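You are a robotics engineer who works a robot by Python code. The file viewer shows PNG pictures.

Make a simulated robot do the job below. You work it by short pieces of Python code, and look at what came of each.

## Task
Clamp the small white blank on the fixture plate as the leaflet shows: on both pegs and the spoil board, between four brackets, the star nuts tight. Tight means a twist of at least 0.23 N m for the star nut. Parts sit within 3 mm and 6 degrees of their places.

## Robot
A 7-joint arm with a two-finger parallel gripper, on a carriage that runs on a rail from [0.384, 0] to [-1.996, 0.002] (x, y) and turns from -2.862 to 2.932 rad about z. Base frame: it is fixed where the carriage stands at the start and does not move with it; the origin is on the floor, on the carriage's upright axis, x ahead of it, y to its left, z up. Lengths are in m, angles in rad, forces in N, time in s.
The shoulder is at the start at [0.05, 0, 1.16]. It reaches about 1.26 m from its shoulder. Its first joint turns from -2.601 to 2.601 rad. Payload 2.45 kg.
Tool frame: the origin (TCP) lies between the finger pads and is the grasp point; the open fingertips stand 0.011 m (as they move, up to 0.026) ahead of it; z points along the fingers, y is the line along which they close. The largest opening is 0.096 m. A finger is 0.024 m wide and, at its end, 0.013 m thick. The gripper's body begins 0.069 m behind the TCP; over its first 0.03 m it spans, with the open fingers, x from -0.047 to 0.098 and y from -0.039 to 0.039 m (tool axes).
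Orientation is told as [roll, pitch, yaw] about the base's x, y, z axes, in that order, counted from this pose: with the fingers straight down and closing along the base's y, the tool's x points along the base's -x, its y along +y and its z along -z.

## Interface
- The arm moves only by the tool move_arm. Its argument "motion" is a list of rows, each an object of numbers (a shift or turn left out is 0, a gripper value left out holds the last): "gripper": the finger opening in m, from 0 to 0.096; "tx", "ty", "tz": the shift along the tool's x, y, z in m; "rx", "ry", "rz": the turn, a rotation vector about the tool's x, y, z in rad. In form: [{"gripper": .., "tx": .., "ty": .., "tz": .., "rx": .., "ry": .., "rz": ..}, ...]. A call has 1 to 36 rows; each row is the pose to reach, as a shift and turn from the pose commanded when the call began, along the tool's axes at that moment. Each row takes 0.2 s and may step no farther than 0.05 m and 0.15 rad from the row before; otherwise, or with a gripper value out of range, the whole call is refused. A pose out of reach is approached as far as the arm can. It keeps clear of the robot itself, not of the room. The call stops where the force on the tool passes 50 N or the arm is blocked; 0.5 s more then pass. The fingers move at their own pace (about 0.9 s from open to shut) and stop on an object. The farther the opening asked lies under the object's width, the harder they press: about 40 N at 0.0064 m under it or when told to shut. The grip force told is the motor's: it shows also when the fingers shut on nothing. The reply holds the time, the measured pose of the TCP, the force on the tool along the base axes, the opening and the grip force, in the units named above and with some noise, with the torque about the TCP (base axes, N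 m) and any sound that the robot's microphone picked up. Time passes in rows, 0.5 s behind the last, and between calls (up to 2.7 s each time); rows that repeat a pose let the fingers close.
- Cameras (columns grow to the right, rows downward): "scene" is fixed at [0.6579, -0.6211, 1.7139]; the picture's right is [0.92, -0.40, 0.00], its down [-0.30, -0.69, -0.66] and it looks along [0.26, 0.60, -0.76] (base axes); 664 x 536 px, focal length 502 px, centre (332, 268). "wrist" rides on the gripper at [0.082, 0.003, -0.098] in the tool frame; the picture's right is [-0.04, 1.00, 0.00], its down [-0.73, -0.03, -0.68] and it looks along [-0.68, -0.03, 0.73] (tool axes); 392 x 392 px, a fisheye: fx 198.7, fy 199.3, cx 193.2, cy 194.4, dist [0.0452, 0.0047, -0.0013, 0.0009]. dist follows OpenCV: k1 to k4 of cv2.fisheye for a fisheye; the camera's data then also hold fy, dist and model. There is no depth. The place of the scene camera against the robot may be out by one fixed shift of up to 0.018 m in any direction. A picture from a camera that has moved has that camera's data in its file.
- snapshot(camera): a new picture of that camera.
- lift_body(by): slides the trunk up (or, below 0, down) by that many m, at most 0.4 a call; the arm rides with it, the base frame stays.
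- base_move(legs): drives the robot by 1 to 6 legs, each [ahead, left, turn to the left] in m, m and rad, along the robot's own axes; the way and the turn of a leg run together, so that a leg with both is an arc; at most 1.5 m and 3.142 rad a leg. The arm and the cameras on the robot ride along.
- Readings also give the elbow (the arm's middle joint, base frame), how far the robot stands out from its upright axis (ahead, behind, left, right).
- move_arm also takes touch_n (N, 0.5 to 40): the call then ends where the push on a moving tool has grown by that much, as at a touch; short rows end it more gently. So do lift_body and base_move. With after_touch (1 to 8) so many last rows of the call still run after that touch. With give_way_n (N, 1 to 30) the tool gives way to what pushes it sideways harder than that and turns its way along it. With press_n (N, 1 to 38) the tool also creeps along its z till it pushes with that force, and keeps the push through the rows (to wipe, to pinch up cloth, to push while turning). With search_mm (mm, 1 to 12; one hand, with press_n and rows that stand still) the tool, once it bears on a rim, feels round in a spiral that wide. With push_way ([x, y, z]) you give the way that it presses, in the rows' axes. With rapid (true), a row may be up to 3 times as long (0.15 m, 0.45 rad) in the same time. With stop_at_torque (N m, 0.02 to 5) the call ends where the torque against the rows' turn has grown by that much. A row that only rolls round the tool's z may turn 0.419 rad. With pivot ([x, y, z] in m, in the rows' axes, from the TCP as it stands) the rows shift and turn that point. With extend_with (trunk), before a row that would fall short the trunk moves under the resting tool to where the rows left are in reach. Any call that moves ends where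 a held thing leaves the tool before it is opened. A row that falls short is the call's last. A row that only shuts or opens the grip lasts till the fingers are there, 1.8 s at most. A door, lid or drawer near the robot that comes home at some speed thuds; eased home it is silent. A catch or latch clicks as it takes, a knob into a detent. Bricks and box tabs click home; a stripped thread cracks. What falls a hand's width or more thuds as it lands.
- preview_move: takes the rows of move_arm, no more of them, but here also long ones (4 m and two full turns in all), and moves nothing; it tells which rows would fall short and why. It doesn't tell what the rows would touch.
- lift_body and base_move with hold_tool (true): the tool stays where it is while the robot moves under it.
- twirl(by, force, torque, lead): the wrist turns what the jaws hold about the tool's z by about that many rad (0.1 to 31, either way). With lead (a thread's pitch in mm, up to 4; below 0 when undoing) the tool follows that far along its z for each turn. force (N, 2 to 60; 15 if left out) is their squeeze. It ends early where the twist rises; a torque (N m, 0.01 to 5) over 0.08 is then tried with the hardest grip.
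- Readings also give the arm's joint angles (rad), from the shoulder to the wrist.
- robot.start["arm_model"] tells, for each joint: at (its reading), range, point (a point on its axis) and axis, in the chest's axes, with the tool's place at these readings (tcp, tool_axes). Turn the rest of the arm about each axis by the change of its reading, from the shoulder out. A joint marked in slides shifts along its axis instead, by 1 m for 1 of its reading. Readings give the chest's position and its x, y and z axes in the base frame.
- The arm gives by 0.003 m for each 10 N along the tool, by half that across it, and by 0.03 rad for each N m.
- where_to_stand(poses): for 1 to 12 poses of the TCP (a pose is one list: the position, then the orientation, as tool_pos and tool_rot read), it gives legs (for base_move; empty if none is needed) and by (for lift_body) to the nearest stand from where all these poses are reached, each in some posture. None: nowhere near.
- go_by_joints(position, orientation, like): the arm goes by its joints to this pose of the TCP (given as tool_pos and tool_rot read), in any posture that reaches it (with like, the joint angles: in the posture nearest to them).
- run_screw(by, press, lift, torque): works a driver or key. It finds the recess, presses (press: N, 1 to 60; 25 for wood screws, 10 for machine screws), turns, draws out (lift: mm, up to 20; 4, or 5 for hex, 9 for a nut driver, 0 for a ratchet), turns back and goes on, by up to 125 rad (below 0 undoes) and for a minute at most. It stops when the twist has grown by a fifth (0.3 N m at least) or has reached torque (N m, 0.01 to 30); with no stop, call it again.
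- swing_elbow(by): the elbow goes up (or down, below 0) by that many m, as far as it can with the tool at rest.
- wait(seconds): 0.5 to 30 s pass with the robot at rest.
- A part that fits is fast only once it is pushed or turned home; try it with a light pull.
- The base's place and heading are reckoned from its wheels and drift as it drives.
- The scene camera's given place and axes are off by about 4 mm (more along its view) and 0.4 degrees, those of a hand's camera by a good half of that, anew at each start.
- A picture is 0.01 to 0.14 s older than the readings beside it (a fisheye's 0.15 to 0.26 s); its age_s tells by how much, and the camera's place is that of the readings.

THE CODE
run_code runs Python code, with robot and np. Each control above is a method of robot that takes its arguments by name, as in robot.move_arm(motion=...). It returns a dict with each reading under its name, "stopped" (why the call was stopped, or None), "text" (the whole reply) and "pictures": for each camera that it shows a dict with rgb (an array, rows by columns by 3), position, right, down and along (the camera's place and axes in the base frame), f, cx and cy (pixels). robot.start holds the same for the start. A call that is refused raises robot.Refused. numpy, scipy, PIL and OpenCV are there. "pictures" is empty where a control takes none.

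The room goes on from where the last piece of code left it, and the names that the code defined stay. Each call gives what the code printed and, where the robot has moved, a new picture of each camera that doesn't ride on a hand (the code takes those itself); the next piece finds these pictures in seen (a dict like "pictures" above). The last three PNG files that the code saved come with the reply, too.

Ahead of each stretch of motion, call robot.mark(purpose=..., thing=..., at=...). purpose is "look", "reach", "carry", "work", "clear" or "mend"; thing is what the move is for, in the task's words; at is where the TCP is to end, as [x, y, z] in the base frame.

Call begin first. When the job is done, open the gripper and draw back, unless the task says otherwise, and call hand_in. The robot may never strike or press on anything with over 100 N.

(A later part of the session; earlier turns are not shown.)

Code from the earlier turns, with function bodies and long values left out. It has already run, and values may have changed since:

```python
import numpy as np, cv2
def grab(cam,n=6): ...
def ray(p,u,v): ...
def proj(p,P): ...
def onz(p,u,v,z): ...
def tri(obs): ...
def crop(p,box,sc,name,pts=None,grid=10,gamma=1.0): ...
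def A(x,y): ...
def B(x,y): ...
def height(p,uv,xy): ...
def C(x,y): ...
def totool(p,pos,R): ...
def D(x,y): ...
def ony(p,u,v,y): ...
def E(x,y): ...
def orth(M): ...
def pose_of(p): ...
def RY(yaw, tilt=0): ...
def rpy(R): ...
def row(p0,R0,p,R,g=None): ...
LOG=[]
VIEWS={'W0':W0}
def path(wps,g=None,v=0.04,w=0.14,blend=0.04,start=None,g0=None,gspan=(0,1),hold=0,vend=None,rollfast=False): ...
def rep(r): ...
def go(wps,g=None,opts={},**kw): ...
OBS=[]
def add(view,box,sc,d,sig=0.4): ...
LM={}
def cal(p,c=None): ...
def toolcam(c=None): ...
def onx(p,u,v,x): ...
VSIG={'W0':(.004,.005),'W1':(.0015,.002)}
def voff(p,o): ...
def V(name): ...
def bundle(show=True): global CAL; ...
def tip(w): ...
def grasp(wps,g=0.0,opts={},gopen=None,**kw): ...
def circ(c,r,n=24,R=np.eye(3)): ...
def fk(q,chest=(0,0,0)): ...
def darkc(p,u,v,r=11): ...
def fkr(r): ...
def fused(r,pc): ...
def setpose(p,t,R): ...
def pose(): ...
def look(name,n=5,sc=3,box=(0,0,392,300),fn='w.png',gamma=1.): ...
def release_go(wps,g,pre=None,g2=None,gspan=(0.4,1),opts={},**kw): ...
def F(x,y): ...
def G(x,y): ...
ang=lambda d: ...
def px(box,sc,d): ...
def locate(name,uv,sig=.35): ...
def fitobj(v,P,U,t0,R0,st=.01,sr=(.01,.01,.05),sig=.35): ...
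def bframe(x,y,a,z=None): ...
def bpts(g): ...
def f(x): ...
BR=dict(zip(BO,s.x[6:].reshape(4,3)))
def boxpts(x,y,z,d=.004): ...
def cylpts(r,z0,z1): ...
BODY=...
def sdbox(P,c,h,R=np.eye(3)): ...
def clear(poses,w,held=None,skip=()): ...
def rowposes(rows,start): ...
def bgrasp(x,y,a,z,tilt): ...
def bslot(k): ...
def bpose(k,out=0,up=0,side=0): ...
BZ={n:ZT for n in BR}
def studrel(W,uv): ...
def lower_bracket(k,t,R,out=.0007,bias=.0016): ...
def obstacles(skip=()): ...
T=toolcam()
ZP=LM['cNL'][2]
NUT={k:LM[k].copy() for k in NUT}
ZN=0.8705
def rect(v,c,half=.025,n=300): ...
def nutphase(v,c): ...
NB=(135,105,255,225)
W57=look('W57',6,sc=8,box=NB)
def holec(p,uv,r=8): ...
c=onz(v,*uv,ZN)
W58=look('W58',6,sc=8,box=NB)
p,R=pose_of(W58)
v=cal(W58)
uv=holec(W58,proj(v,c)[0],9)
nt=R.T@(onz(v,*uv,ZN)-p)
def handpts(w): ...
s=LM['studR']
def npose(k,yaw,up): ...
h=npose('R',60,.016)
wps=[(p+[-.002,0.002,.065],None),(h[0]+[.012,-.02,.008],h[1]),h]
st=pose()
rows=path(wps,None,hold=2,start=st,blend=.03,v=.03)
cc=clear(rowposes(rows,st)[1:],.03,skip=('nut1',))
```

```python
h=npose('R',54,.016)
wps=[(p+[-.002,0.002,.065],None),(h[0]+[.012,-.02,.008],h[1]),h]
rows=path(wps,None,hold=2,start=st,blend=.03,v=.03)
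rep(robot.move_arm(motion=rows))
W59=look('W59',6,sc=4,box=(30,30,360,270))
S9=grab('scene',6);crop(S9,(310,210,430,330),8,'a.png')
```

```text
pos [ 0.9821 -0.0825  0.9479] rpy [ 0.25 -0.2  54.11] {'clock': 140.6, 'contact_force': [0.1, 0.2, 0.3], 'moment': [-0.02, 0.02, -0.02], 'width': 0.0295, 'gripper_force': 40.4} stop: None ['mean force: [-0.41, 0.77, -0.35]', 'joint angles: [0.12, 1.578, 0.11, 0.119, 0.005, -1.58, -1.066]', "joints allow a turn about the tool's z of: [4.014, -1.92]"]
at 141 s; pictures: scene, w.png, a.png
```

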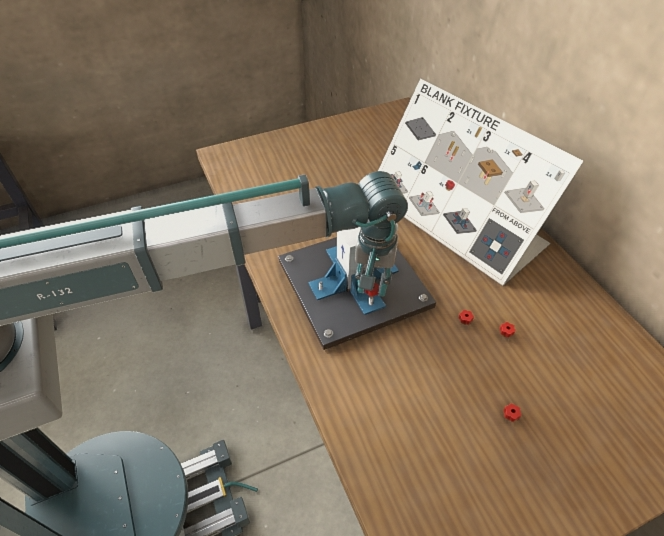

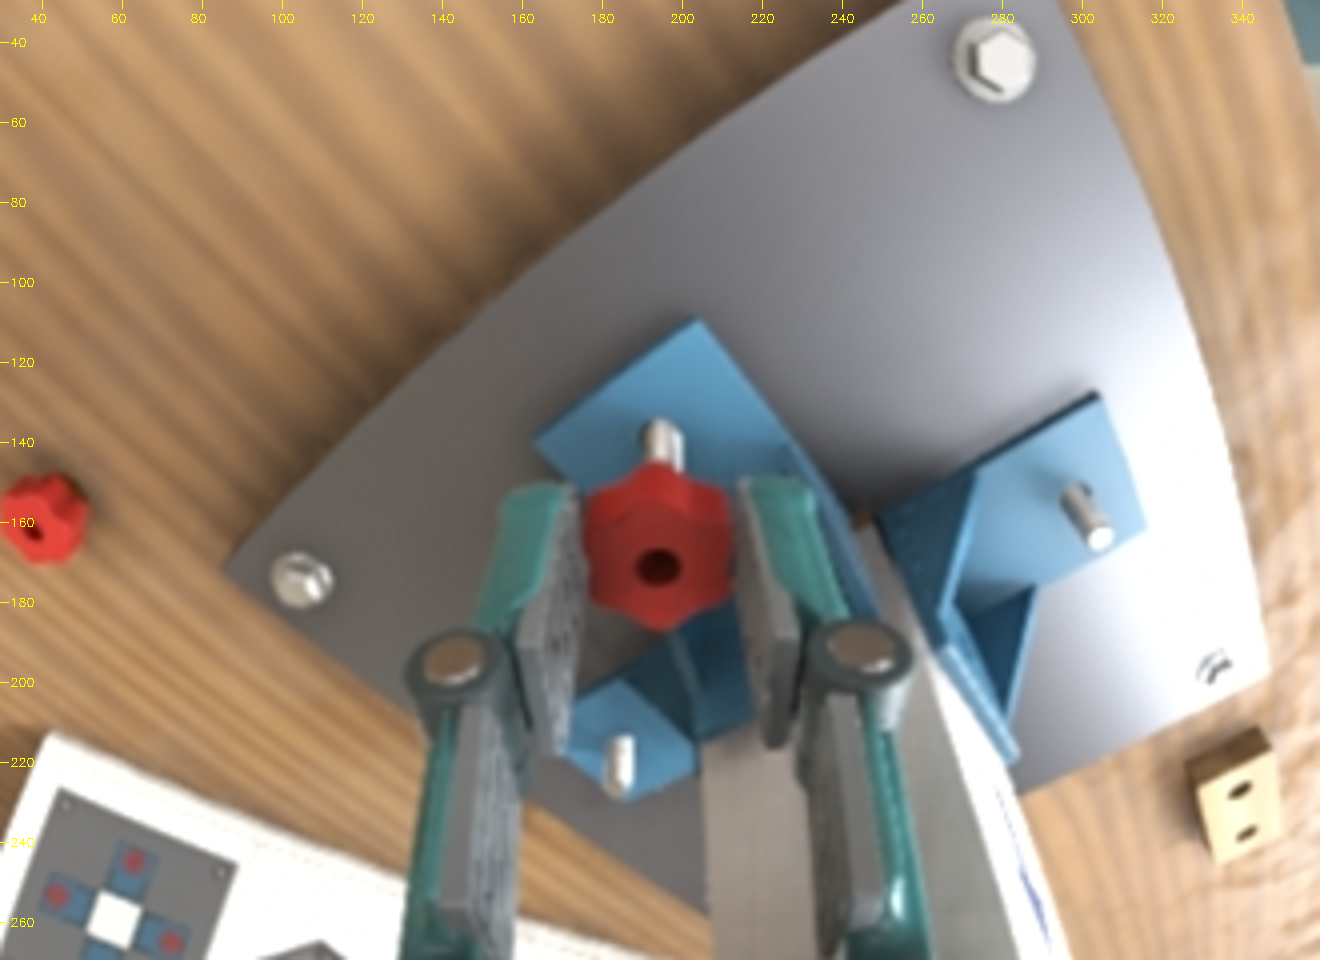

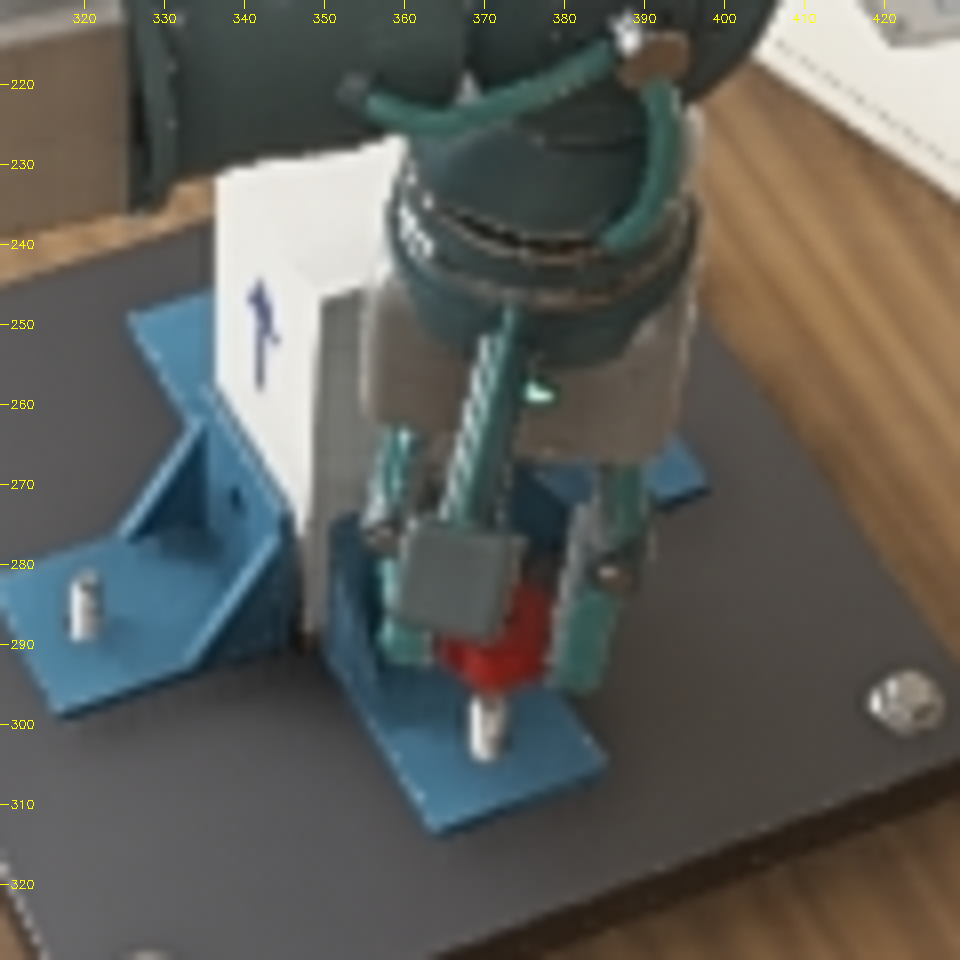

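```python
d=dict(boltNR=(1004,59),boltFR=(296,589),studN=(1099,538),studF=(618,790),cFR=(222,569),cNL=(1269,675),nut2=(33,532))
add('W59',(30,30),4,d,.4);VSIG['W59']=(.0006,.001)
t,R=locate('W59',px((30,30),4,d))
nb=t+R@(nt+[0,0,.02]);print('nut bottom',nb,LM['studR'])
h=npose('R',54,.004)
go([h],v=0.006,start=(t,R),hold=2)
W60=look('W60',6,sc=4,box=(30,30,360,270))
```

```text
locate [ 0.9821 -0.0844  0.948 ] [ 0.09 -0.16 54.05] shift mm [-0.  -1.9  0.2] res [-0.   0.7  0.2  0.3  0.4 -0.3  0.1  0.  -0.6  0.2 -0.1 -0.8 -0.5 -0.7]
nut bottom [ 0.9831 -0.0834  0.9113] [ 0.9835 -0.0809  0.8934]
pos [ 0.9821 -0.0797  0.9333] rpy [ 0.24 -0.19 54.15] {'clock': 142.1, 'contact_force': [-0.8, 0.2, 0.2], 'moment': [0.02, 0.0, 0.01], 'width': 0.0295, 'gripper_force': 40.3} stop: None ['mean force: [0.44, -0.06, -0.49]', 'joint angles: [0.115, 1.557, 0.11, 0.119, 0.005, -1.559, -1.063]', "joints allow a turn about the tool's z of: [4.014, -1.92]"]
at 142 s; pictures: scene, w.png
```

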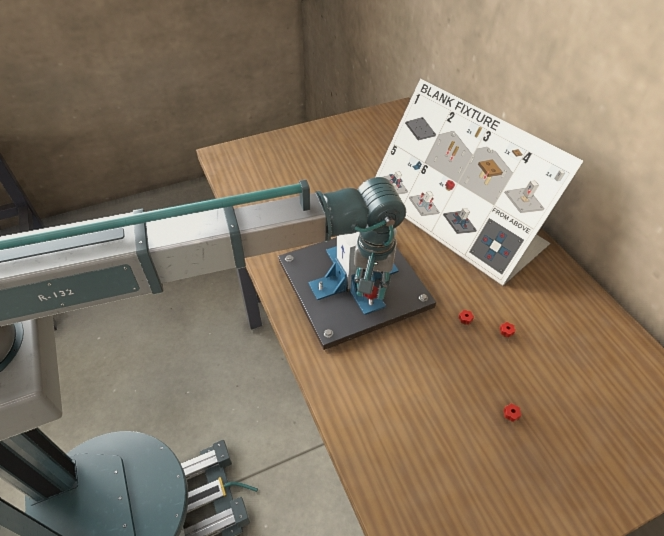

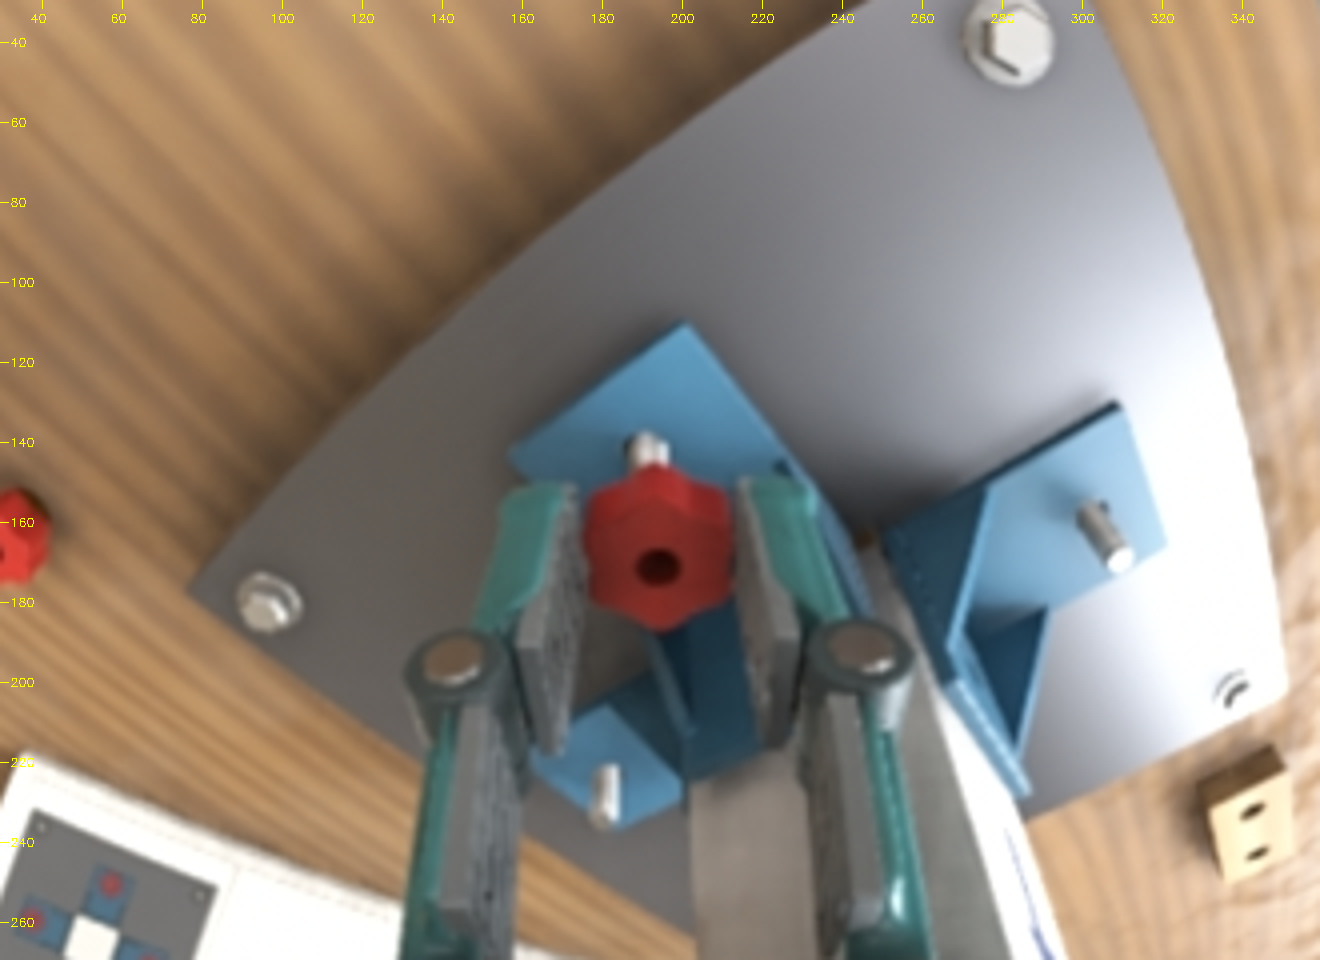

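```python
d=dict(boltNR=(1021,37),boltFR=(262,614),studN=(1119,558),studF=(604,822),cFR=(187,593),cNL=(1287,697))
add('W60',(30,30),4,d,.4);VSIG['W60']=(.0006,.001)
t,R=locate('W60',px((30,30),4,d))
nb=t+R@(nt+[0,0,.02]);dl=LM['studR']-nb;print('nut bottom',nb,dl);H=-dl[2];dl[2]=0
rows=[row(t,R,t+dl,R)]+[row(t,R,t+dl-[0,0,z],R) for z in np.arange(.001,H+.024,.0025)]
rep(robot.move_arm(motion=rows,touch_n=4));print('onto stud by',t[2]-H-pose()[0][2])
W61=look('W61',6,sc=4,box=(30,30,360,270))
```

```text
locate [ 0.982  -0.0788  0.9324] [ 0.14 -0.14 54.07] shift mm [-0.1  0.9 -0.8] res [ 0.1  0.9  0.  -0.1  0.4  0.1  0.1  0.1 -1.  -0.4 -0.  -1. ]
nut bottom [ 0.983  -0.0777  0.8957] [ 0.0005 -0.0032 -0.0022]
pos [ 0.9816 -0.0836  0.9309] rpy [ 0.24 -0.19 54.14] {'clock': 143.7, 'contact_force': [-0.2, -0.6, -0.3], 'moment': [0.02, -0.02, 0.0], 'width': 0.0295, 'gripper_force': 39.5} stop: stopped in row 5: the force on the tool changed by as much as was asked; the commanded pose now lies on the row's line, as far along as the tool got ['joint angles: [0.122, 1.553, 0.11, 0.119, 0.005, -1.555, -1.068]', "joints allow a turn about the tool's z of: [4.014, -1.92]", "stopped in row 5: the force on the tool changed by as much as was asked; the commanded pose now lies on the row's line, as far along as the tool got"]
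onto stud by -0.0006600055974290697
at 144 s; pictures: scene, w.png
```

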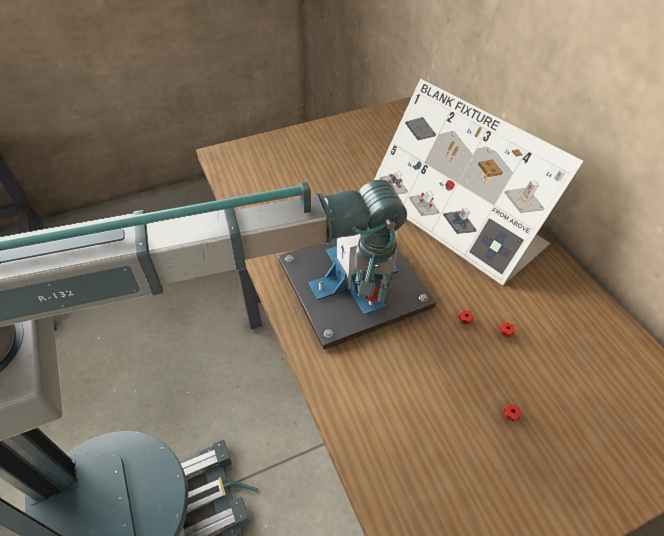

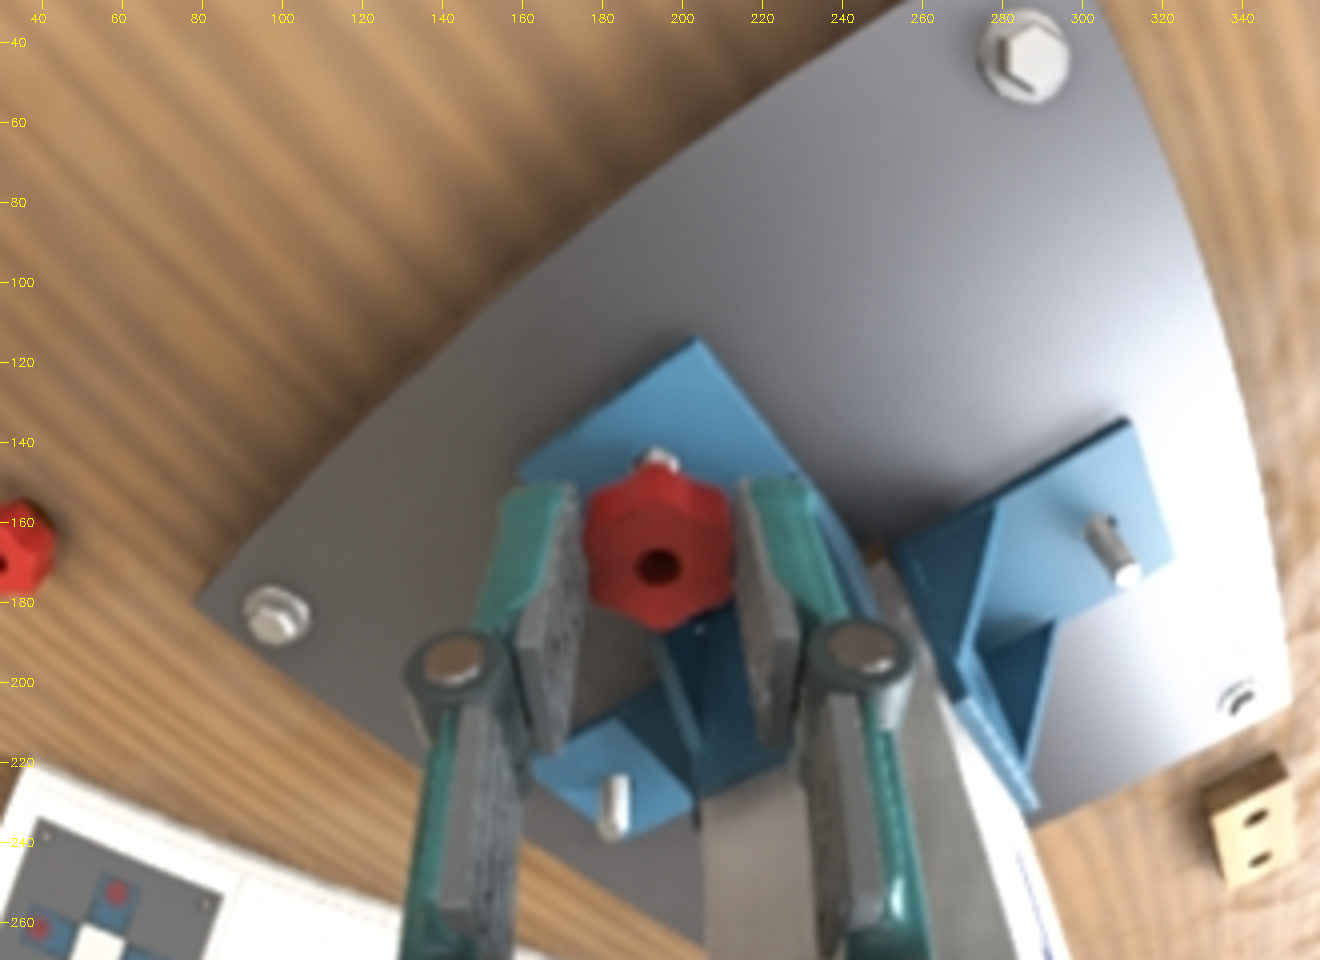

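```python
def track(ref,name,uv):
    a=cv2.cvtColor(VIEWS[ref]['rgb'],cv2.COLOR_RGB2GRAY);b=cv2.cvtColor(VIEWS[name]['rgb'],cv2.COLOR_RGB2GRAY)
    P=np.array([LM[k] for k in uv]);p0=np.float32(list(uv.values()));g=np.float32(p0+proj(cal(VIEWS[name]),P)-proj(V(ref),P))
    p1,ok,err=cv2.calcOpticalFlowPyrLK(a,b,p0,g,winSize=(11,11),maxLevel=0,flags=cv2.OPTFLOW_USE_INITIAL_FLOW,criteria=(3,50,.001),minEigThreshold=1e-6)
    return {k:tuple(q) for k,q,o in zip(uv,p1,ok) if o}
u60=px((30,30),4,d)
t,R=locate('W61',track('W60','W61',u60))
nb=t+R@(nt+[0,0,.02]);print('nut bottom',nb,LM['studR']-nb)
v=V('W61');s=LM['studR']
crop(W61,(165,130,225,195),14,'w.png',pts=np.r_[proj(v,circ([*s[:2],ZP+.004],.004)),proj(T,circ(nt,.004)),proj(T,circ(nt,.015)),proj(T,circ(nt+[0,0,.013],.015))])
```

```text
locate [ 0.9822 -0.0824  0.9302] [ 0.15 -0.13 54.08] shift mm [ 0.6  1.2 -0.6] res [ 0.1  0.8 -0.1 -0.1  0.4  0.2 -0.3 -0.3 -0.5 -0.   0.  -1. ]
nut bottom [ 0.9832 -0.0814  0.8935] [ 0.0003  0.0005 -0.    ]
at 144 s; pictures: w.png
```

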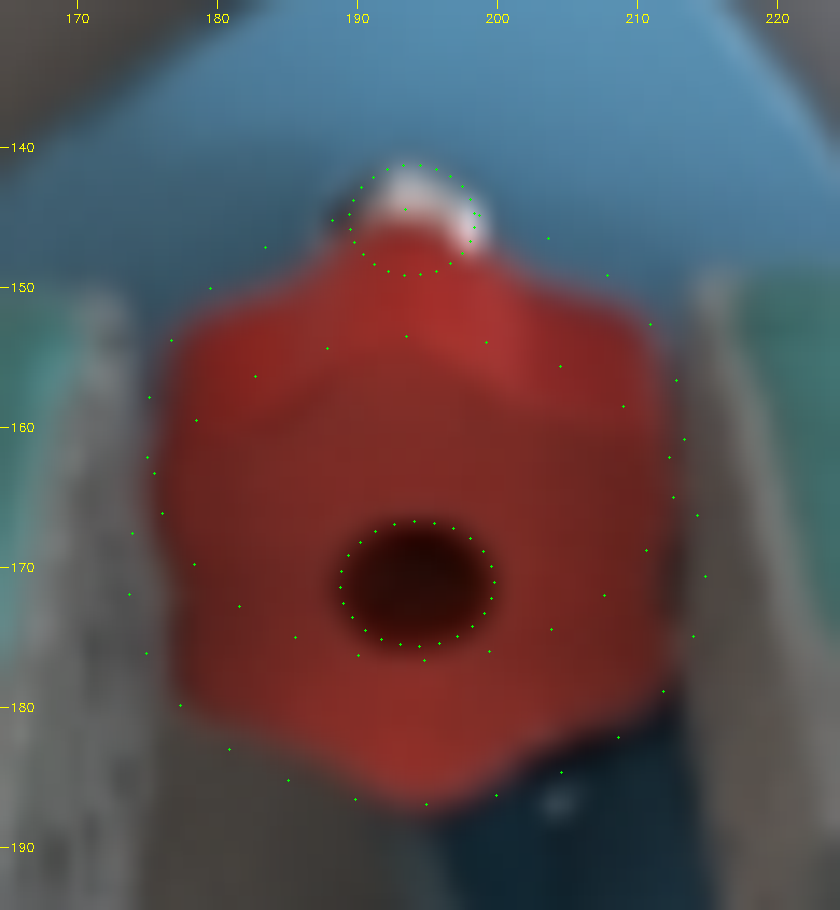

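```python
robot.mark(purpose='work',thing='first star nut',at=[float(s[0]),float(s[1]),0.910])
dl=R.T@np.array([.0003,.0005,0])
rows=[dict(tx=dl[0],ty=dl[1])]+[dict(tx=dl[0],ty=dl[1],rz=float(a)) for a in np.linspace(0,np.radians(100),9)[1:]]
rep(robot.move_arm(motion=rows+[rows[-1]],press_n=5,pivot=[float(nt[0]),0,0]))
W62=look('W62',6,sc=4,box=(30,30,360,270))
```

```text
pos [ 0.9822 -0.0804  0.9192] rpy [  0.16   0.08 -45.85] {'clock': 146.2, 'contact_force': [0.3, 1.4, 0.9], 'moment': [0.03, -0.01, -0.02], 'width': 0.0295, 'gripper_force': 39.8} stop: None ['joint angles: [0.117, 1.536, 0.11, 0.119, 0.003, -1.536, 0.682]', "joints allow a turn about the tool's z of: [2.269, -3.665]"]
at 146 s; pictures: scene, w.png
```

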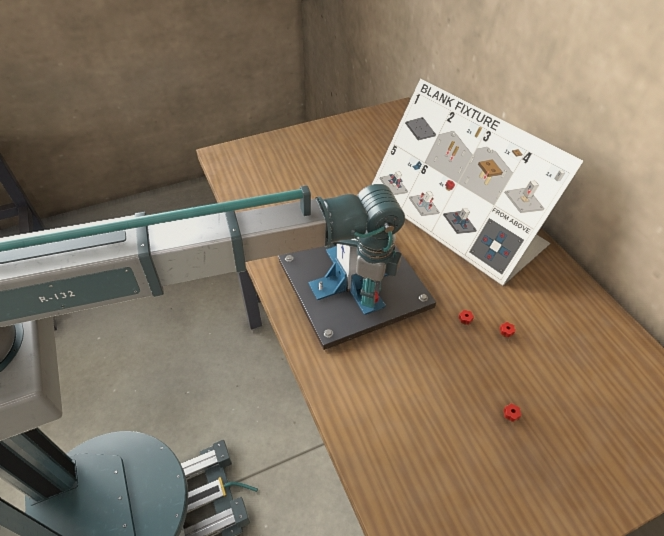

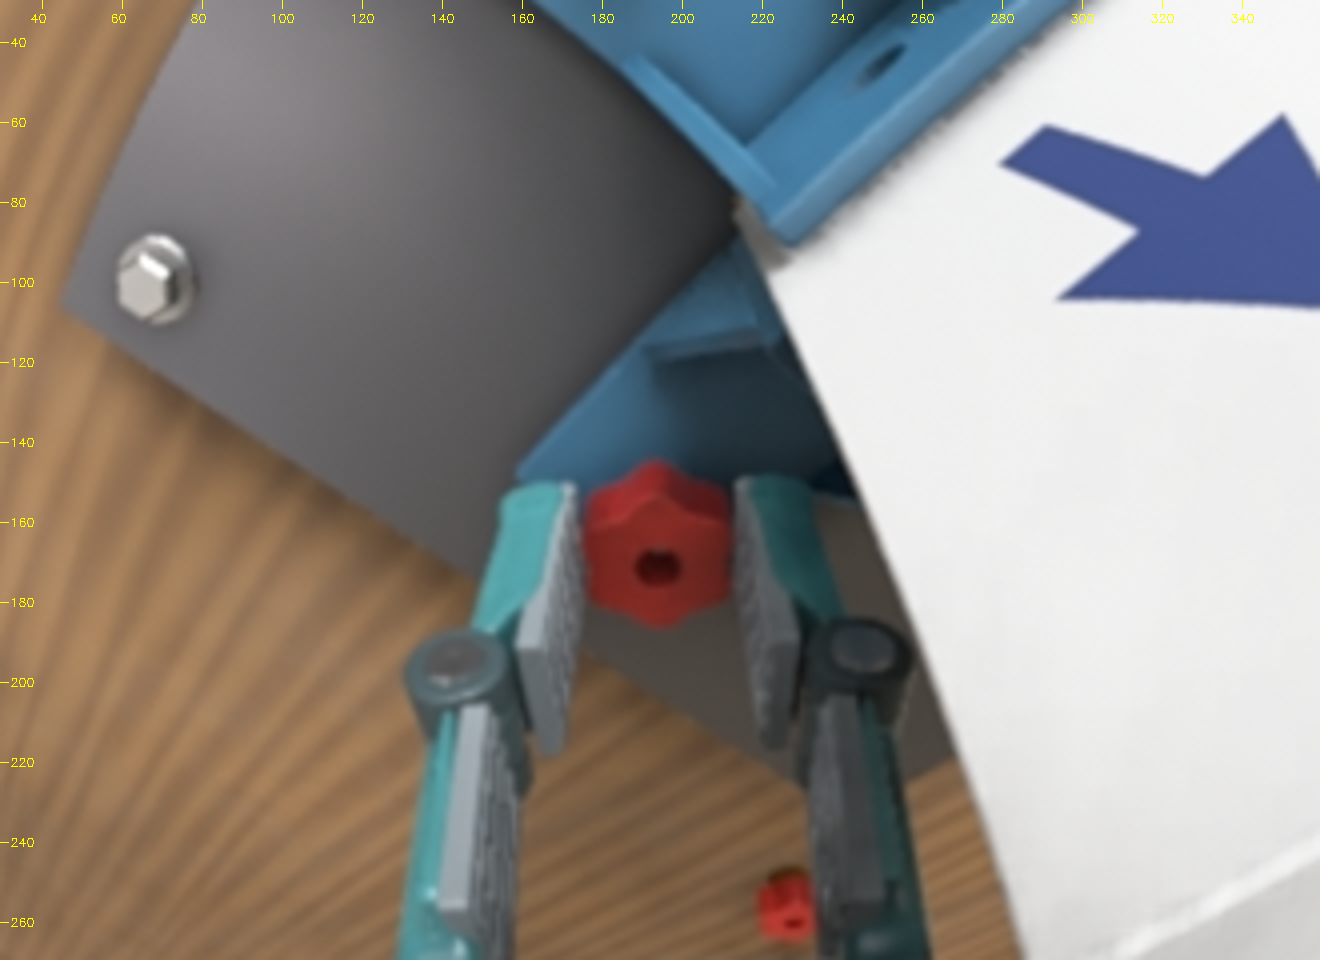

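```python
rep(robot.move_arm(motion=[{'tz':0.0}]*4,press_n=5))
W63=look('W63',6,sc=8,box=NB)
```

```text
pos [ 0.9835 -0.0803  0.9169] rpy [  0.23   0.1  -45.83] {'clock': 147.1, 'contact_force': [1.8, 3.0, 4.5], 'moment': [0.09, -0.03, 0.04], 'width': 0.0295, 'gripper_force': 39.8} stop: None ['mean force: [1.4, 2.37, 1.36]', 'joint angles: [0.117, 1.532, 0.112, 0.119, 0.005, -1.532, 0.682]', "joints allow a turn about the tool's z of: [2.269, -3.665]"]
at 147 s; pictures: scene, w.png
```

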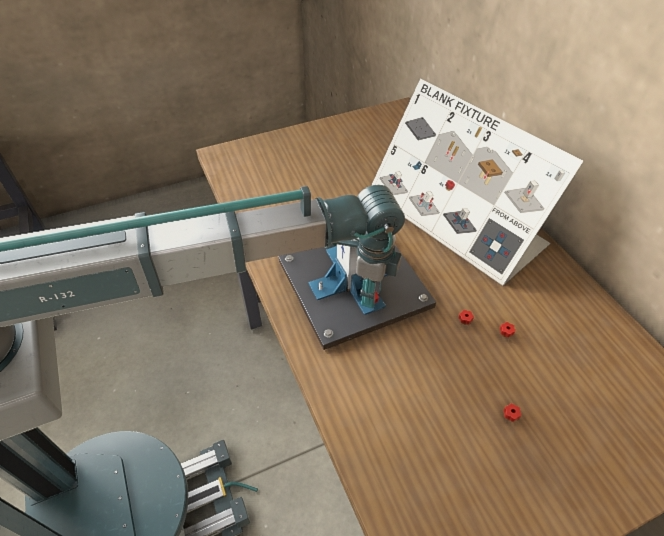

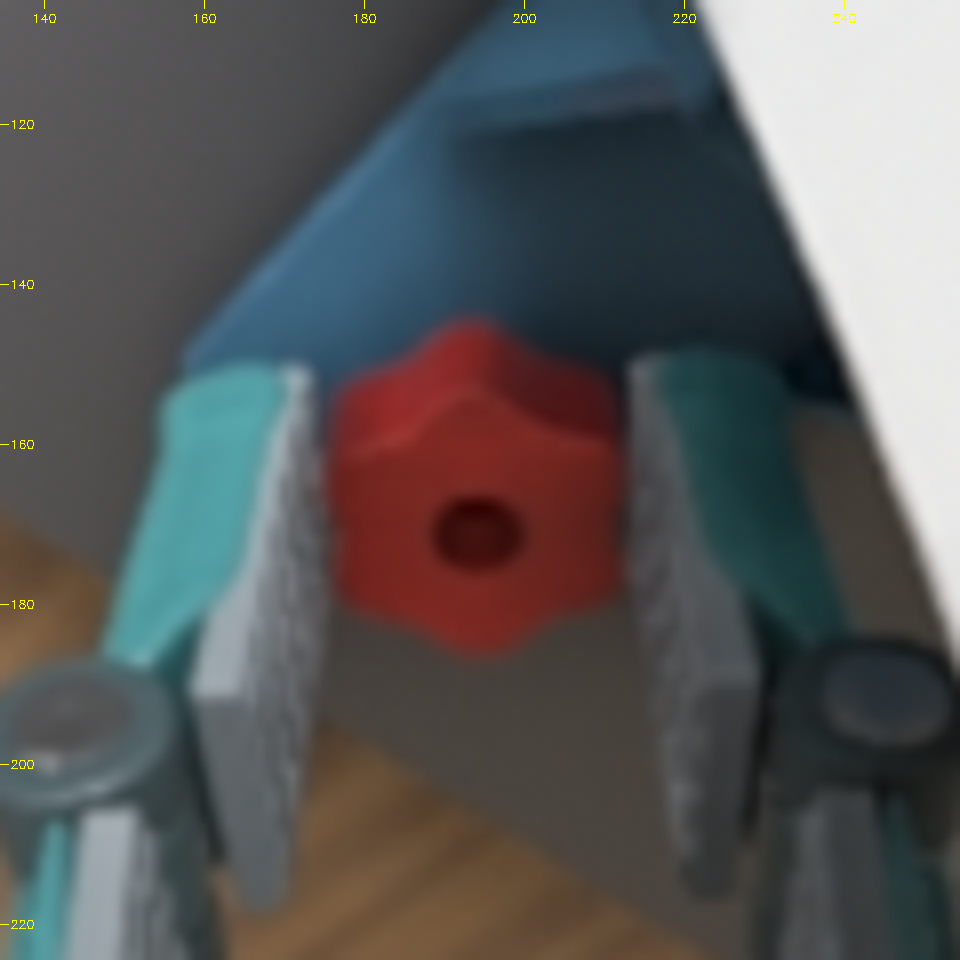

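```python
def yaw_now(): return rpy(pose()[1])[2]
def back(to,shift=(0,0,0),grip=0.025,opn=0.036):
    p,R=pose();a=-np.radians(to-rpy(R)[2]);n=int(np.ceil(abs(a)/.41));d=R.T@np.array(shift,float)
    b=dict(tx=float(d[0]),ty=float(d[1]),tz=float(d[2]))
    return [dict(b,gripper=opn)]+[dict(b,rz=float(a*(i+1)/n)) for i in range(n)]+[dict(b,rz=float(a),gripper=grip)]
p,R=pose()
rows=back(54,R@np.array([nt[0],0,0])+[.0004,.0007,.0015])
rows=[{'tz':-0.0015},{'tz':-0.0015,'gripper':0.036}]+rows
rep(robot.move_arm(motion=rows))
W64=look('W64',4,sc=8,box=NB,fn='w1.png');print(holec(W64,(194,171),9))
rows=[dict(rz=float(a)) for a in np.linspace(0,np.radians(102),7)[1:]]
rep(robot.move_arm(motion=rows+[rows[-1]],press_n=5,stop_at_torque=0.2))
W65=look('W65',4,sc=8,box=NB);print(holec(W65,(194,171),9))
```

```text
pos [ 0.9828 -0.0813  0.9168] rpy [ 0.34  0.08 53.87] {'clock': 150.4, 'contact_force': [0.1, -0.6, 0.0], 'moment': [0.01, -0.02, 0.01], 'width': 0.0292, 'gripper_force': 19.3} stop: None ['joint angles: [0.117, 1.532, 0.112, 0.119, 0.002, -1.539, -1.059]', "joints allow a turn about the tool's z of: [4.014, -1.92]"]
(np.float64(194.3249638300671), np.float64(171.31334341707225))
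pos [ 0.9832 -0.0802  0.9166] rpy [  0.24   0.32 -47.82] {'clock': 152.3, 'contact_force': [-1.3, 3.4, 4.8], 'moment': [-0.02, 0.04, 0.02], 'width': 0.0292, 'gripper_force': 19.4} stop: None ['joint angles: [0.117, 1.532, 0.112, 0.119, 0.007, -1.534, 0.716]', "joints allow a turn about the tool's z of: [2.269, -3.665]"]
(np.float64(194.5431378650547), np.float64(171.142056025265))
at 152 s; pictures: scene, w1.png, w.png
```

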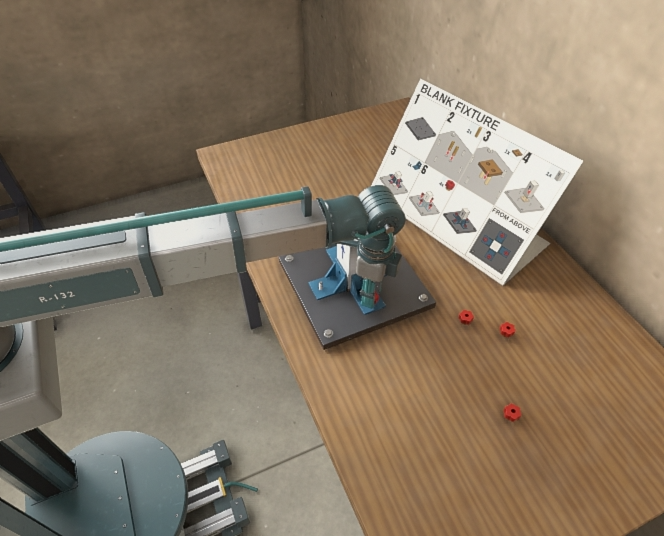

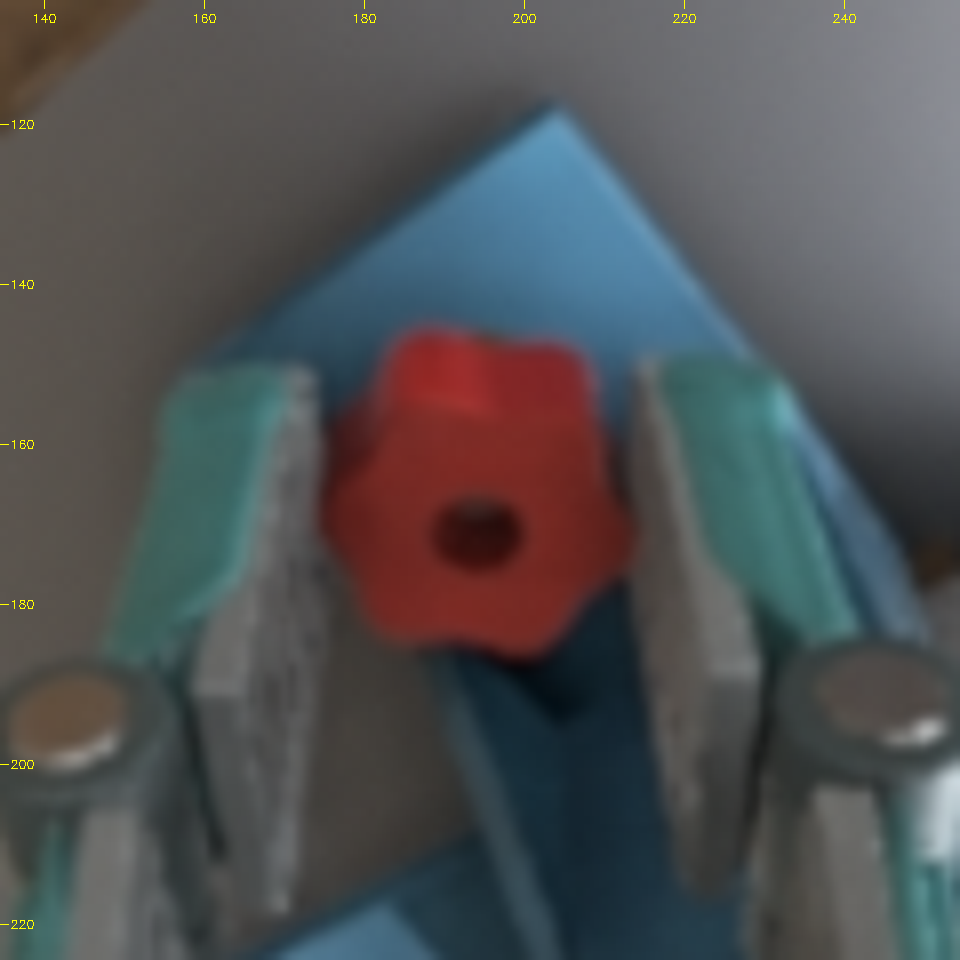

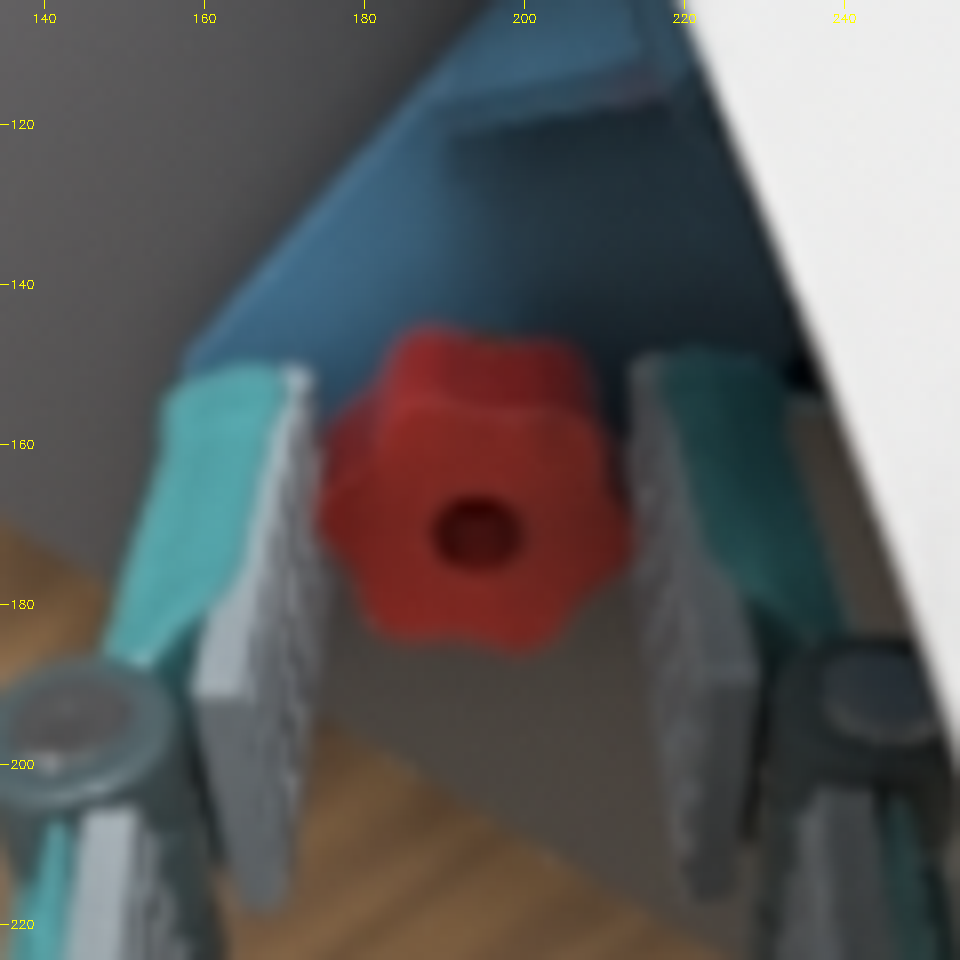

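```python
def nutstate(k):
    w=grab('wrist',2);p,R=fused(LOG[-1],pose_of(w));setpose(w,p,R);VIEWS['last']=w
    im=w['rgbf'];red=((im[...,0]-im[...,1])/(im.sum(2)+1)>0.2)&(im[...,0]>2*im[...,1])
    red[:135]=0;red[200:]=0;red[:,:168]=0;red[:,222:]=0
    from scipy.ndimage import binary_fill_holes
    y,x=np.nonzero(binary_fill_holes(red));uv=(x.mean(),y.mean()+NV0)
    q=onx(T,*uv,0.0)
    return p,R,uv,q[2],height(cal(w),uv,LM['stud'+k])[2]
NV0=0;p,R,uv,_,_=nutstate('R');NV0=171.14-uv[1];print(uv,NV0)
def stroke(k,hi,lo,push=0.0012,grip=0.025,tq=0.13,n=5,opn=0.036,depth=0.0168):
    p,R,uv,qz,zn=nutstate(k);F=np.array(LOG[-1]['contact_force'])
    sh=np.array([F[0]*.00015,F[1]*.00015,F[2]*.0004-0.5*np.clip(qz-depth,-.002,.002)]);sh=np.clip(sh,[-.0008,-.0008,-.003],[.0008,.0008,.004])
    rows=back(hi,sh,grip,opn);b=rows[-1];a=np.radians(hi-lo)
    rows+=[dict(b,rz=float(b['rz']+a*(i+1)/n),tz=float(b['tz']+push*(.6+.4*(i+1)/n))) for i in range(n)]
    r=robot.move_arm(motion=rows,stop_at_torque=tq);LOG.append(r)
    p,R,uv,qz,zn=nutstate(k)
    ex=[l for l in r['text'].split('\n') if 'sound' in l or 'heard' in l or 'click' in l or 'crack' in l]
    print(r['clock'],p.round(4),rpy(R).round(1),'F',r['contact_force'],'M',r['moment'],'w',r['width'],r['gripper_force'],'uv',np.round(uv,1),'nut top %.4f %.4f'%(p[2]-qz,zn),r['stopped'],ex)
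    return r
for i in range(3):
    r=stroke('R',54,-50)
    if r['stopped'] or np.abs(r['contact_force']).max()>12:break
crop(VIEWS['last'],NB,8,'w.png')
```

```text
(np.float64(193.92512908777968), np.float64(166.23321858864028)) 4.906781411359702
156.2 [ 0.9844 -0.0811  0.9165] [  0.1   0.1 -50.4] F [2.4, 2.1, 2.1] M [0.0, 0.02, 0.05] w 0.0292 22.1 uv [194.  169.8] nut top 0.8998 0.9008 None []
160.5 [ 0.9843 -0.0807  0.9161] [  0.2   0.3 -49.7] F [1.0, -0.8, 0.3] M [0.03, -0.1, 0.01] w 0.0292 22.6 uv [194.2 169.6] nut top 0.8992 0.8996 None []
164.6 [ 0.9834 -0.0811  0.9153] [  0.2   0.1 -50.4] F [-0.5, -0.2, 2.8] M [-0.01, 0.0, 0.02] w 0.0292 19.2 uv [193.8 170.3] nut top 0.8993 0.8993 None []
at 165 s; pictures: scene, w.png
```

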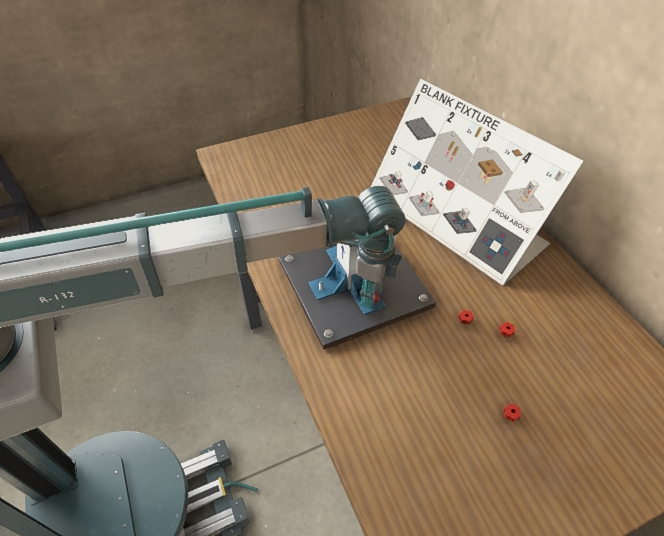

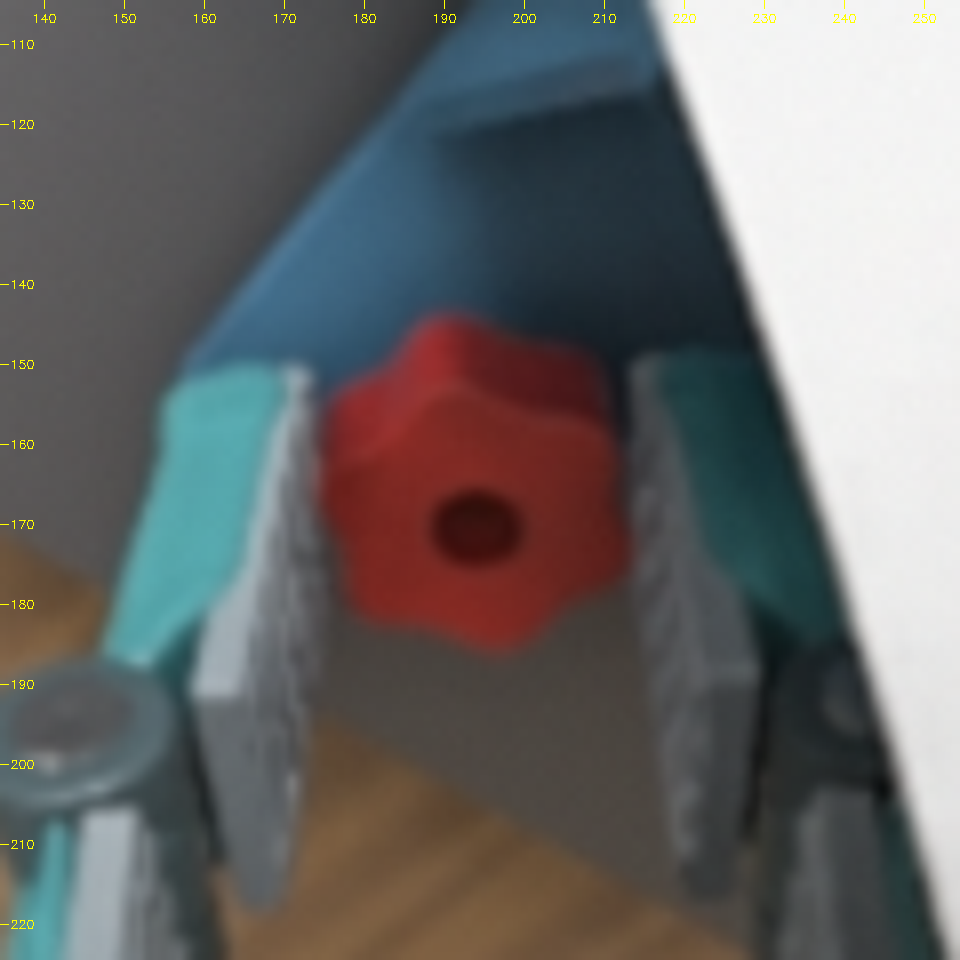

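```python
for i in range(7):
    r=stroke('R',55,-51)
    if r['stopped'] or np.abs(r['contact_force']).max()>12 or abs(r['moment'][2])>.12:break
crop(VIEWS['last'],NB,8,'w.png')
S10=grab('scene',6);crop(S10,(310,210,430,330),8,'a.png')
```

```text
168.2 [ 0.983  -0.081   0.9154] [  0.1   0.2 -50.7] F [0.0, -0.2, 3.5] M [-0.01, -0.01, 0.04] w 0.0296 22.0 uv [193.8 169.7] nut top 0.8986 0.8983 None []
172.0 [ 0.9838 -0.0816  0.9143] [  0.2  -0.  -51. ] F [1.7, -1.6, 2.5] M [-0.08, 0.01, 0.02] w 0.0291 19.8 uv [193.9 169.6] nut top 0.8973 0.8984 None []
176.5 [ 0.9843 -0.0811  0.9155] [  0.1   0.2 -51. ] F [-2.4, 1.9, 2.1] M [0.02, -0.02, 0.03] w 0.0291 22.8 uv [194.  169.1] nut top 0.8979 0.8988 None []
180.7 [ 0.9846 -0.081   0.9154] [  0.2   0.1 -51.3] F [0.4, 0.4, 4.6] M [-0.04, 0.0, 0.03] w 0.0297 21.3 uv [193.8 169.4] nut top 0.8982 0.8993 None []
184.4 [ 0.9844 -0.081   0.9154] [ -0.    0.  -50.7] F [-0.4, 0.8, 3.4] M [0.1, -0.09, 0.03] w 0.0287 19.0 uv [193.7 169.1] nut top 0.8978 0.8988 None []
188.2 [ 0.9842 -0.0813  0.9155] [  0.1   0.2 -50.9] F [-1.6, 2.0, 2.3] M [-0.02, 0.01, 0.04] w 0.0296 21.8 uv [193.9 168.9] nut top 0.8976 0.8987 None []
192.4 [ 0.9844 -0.0809  0.915 ] [ -0.    0.  -50.7] F [3.2, -1.2, 2.7] M [0.0, 0.01, 0.02] w 0.029 19.5 uv [194.1 168.3] nut top 0.8965 0.8973 None []
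at 192 s; pictures: scene, w.png, a.png
```

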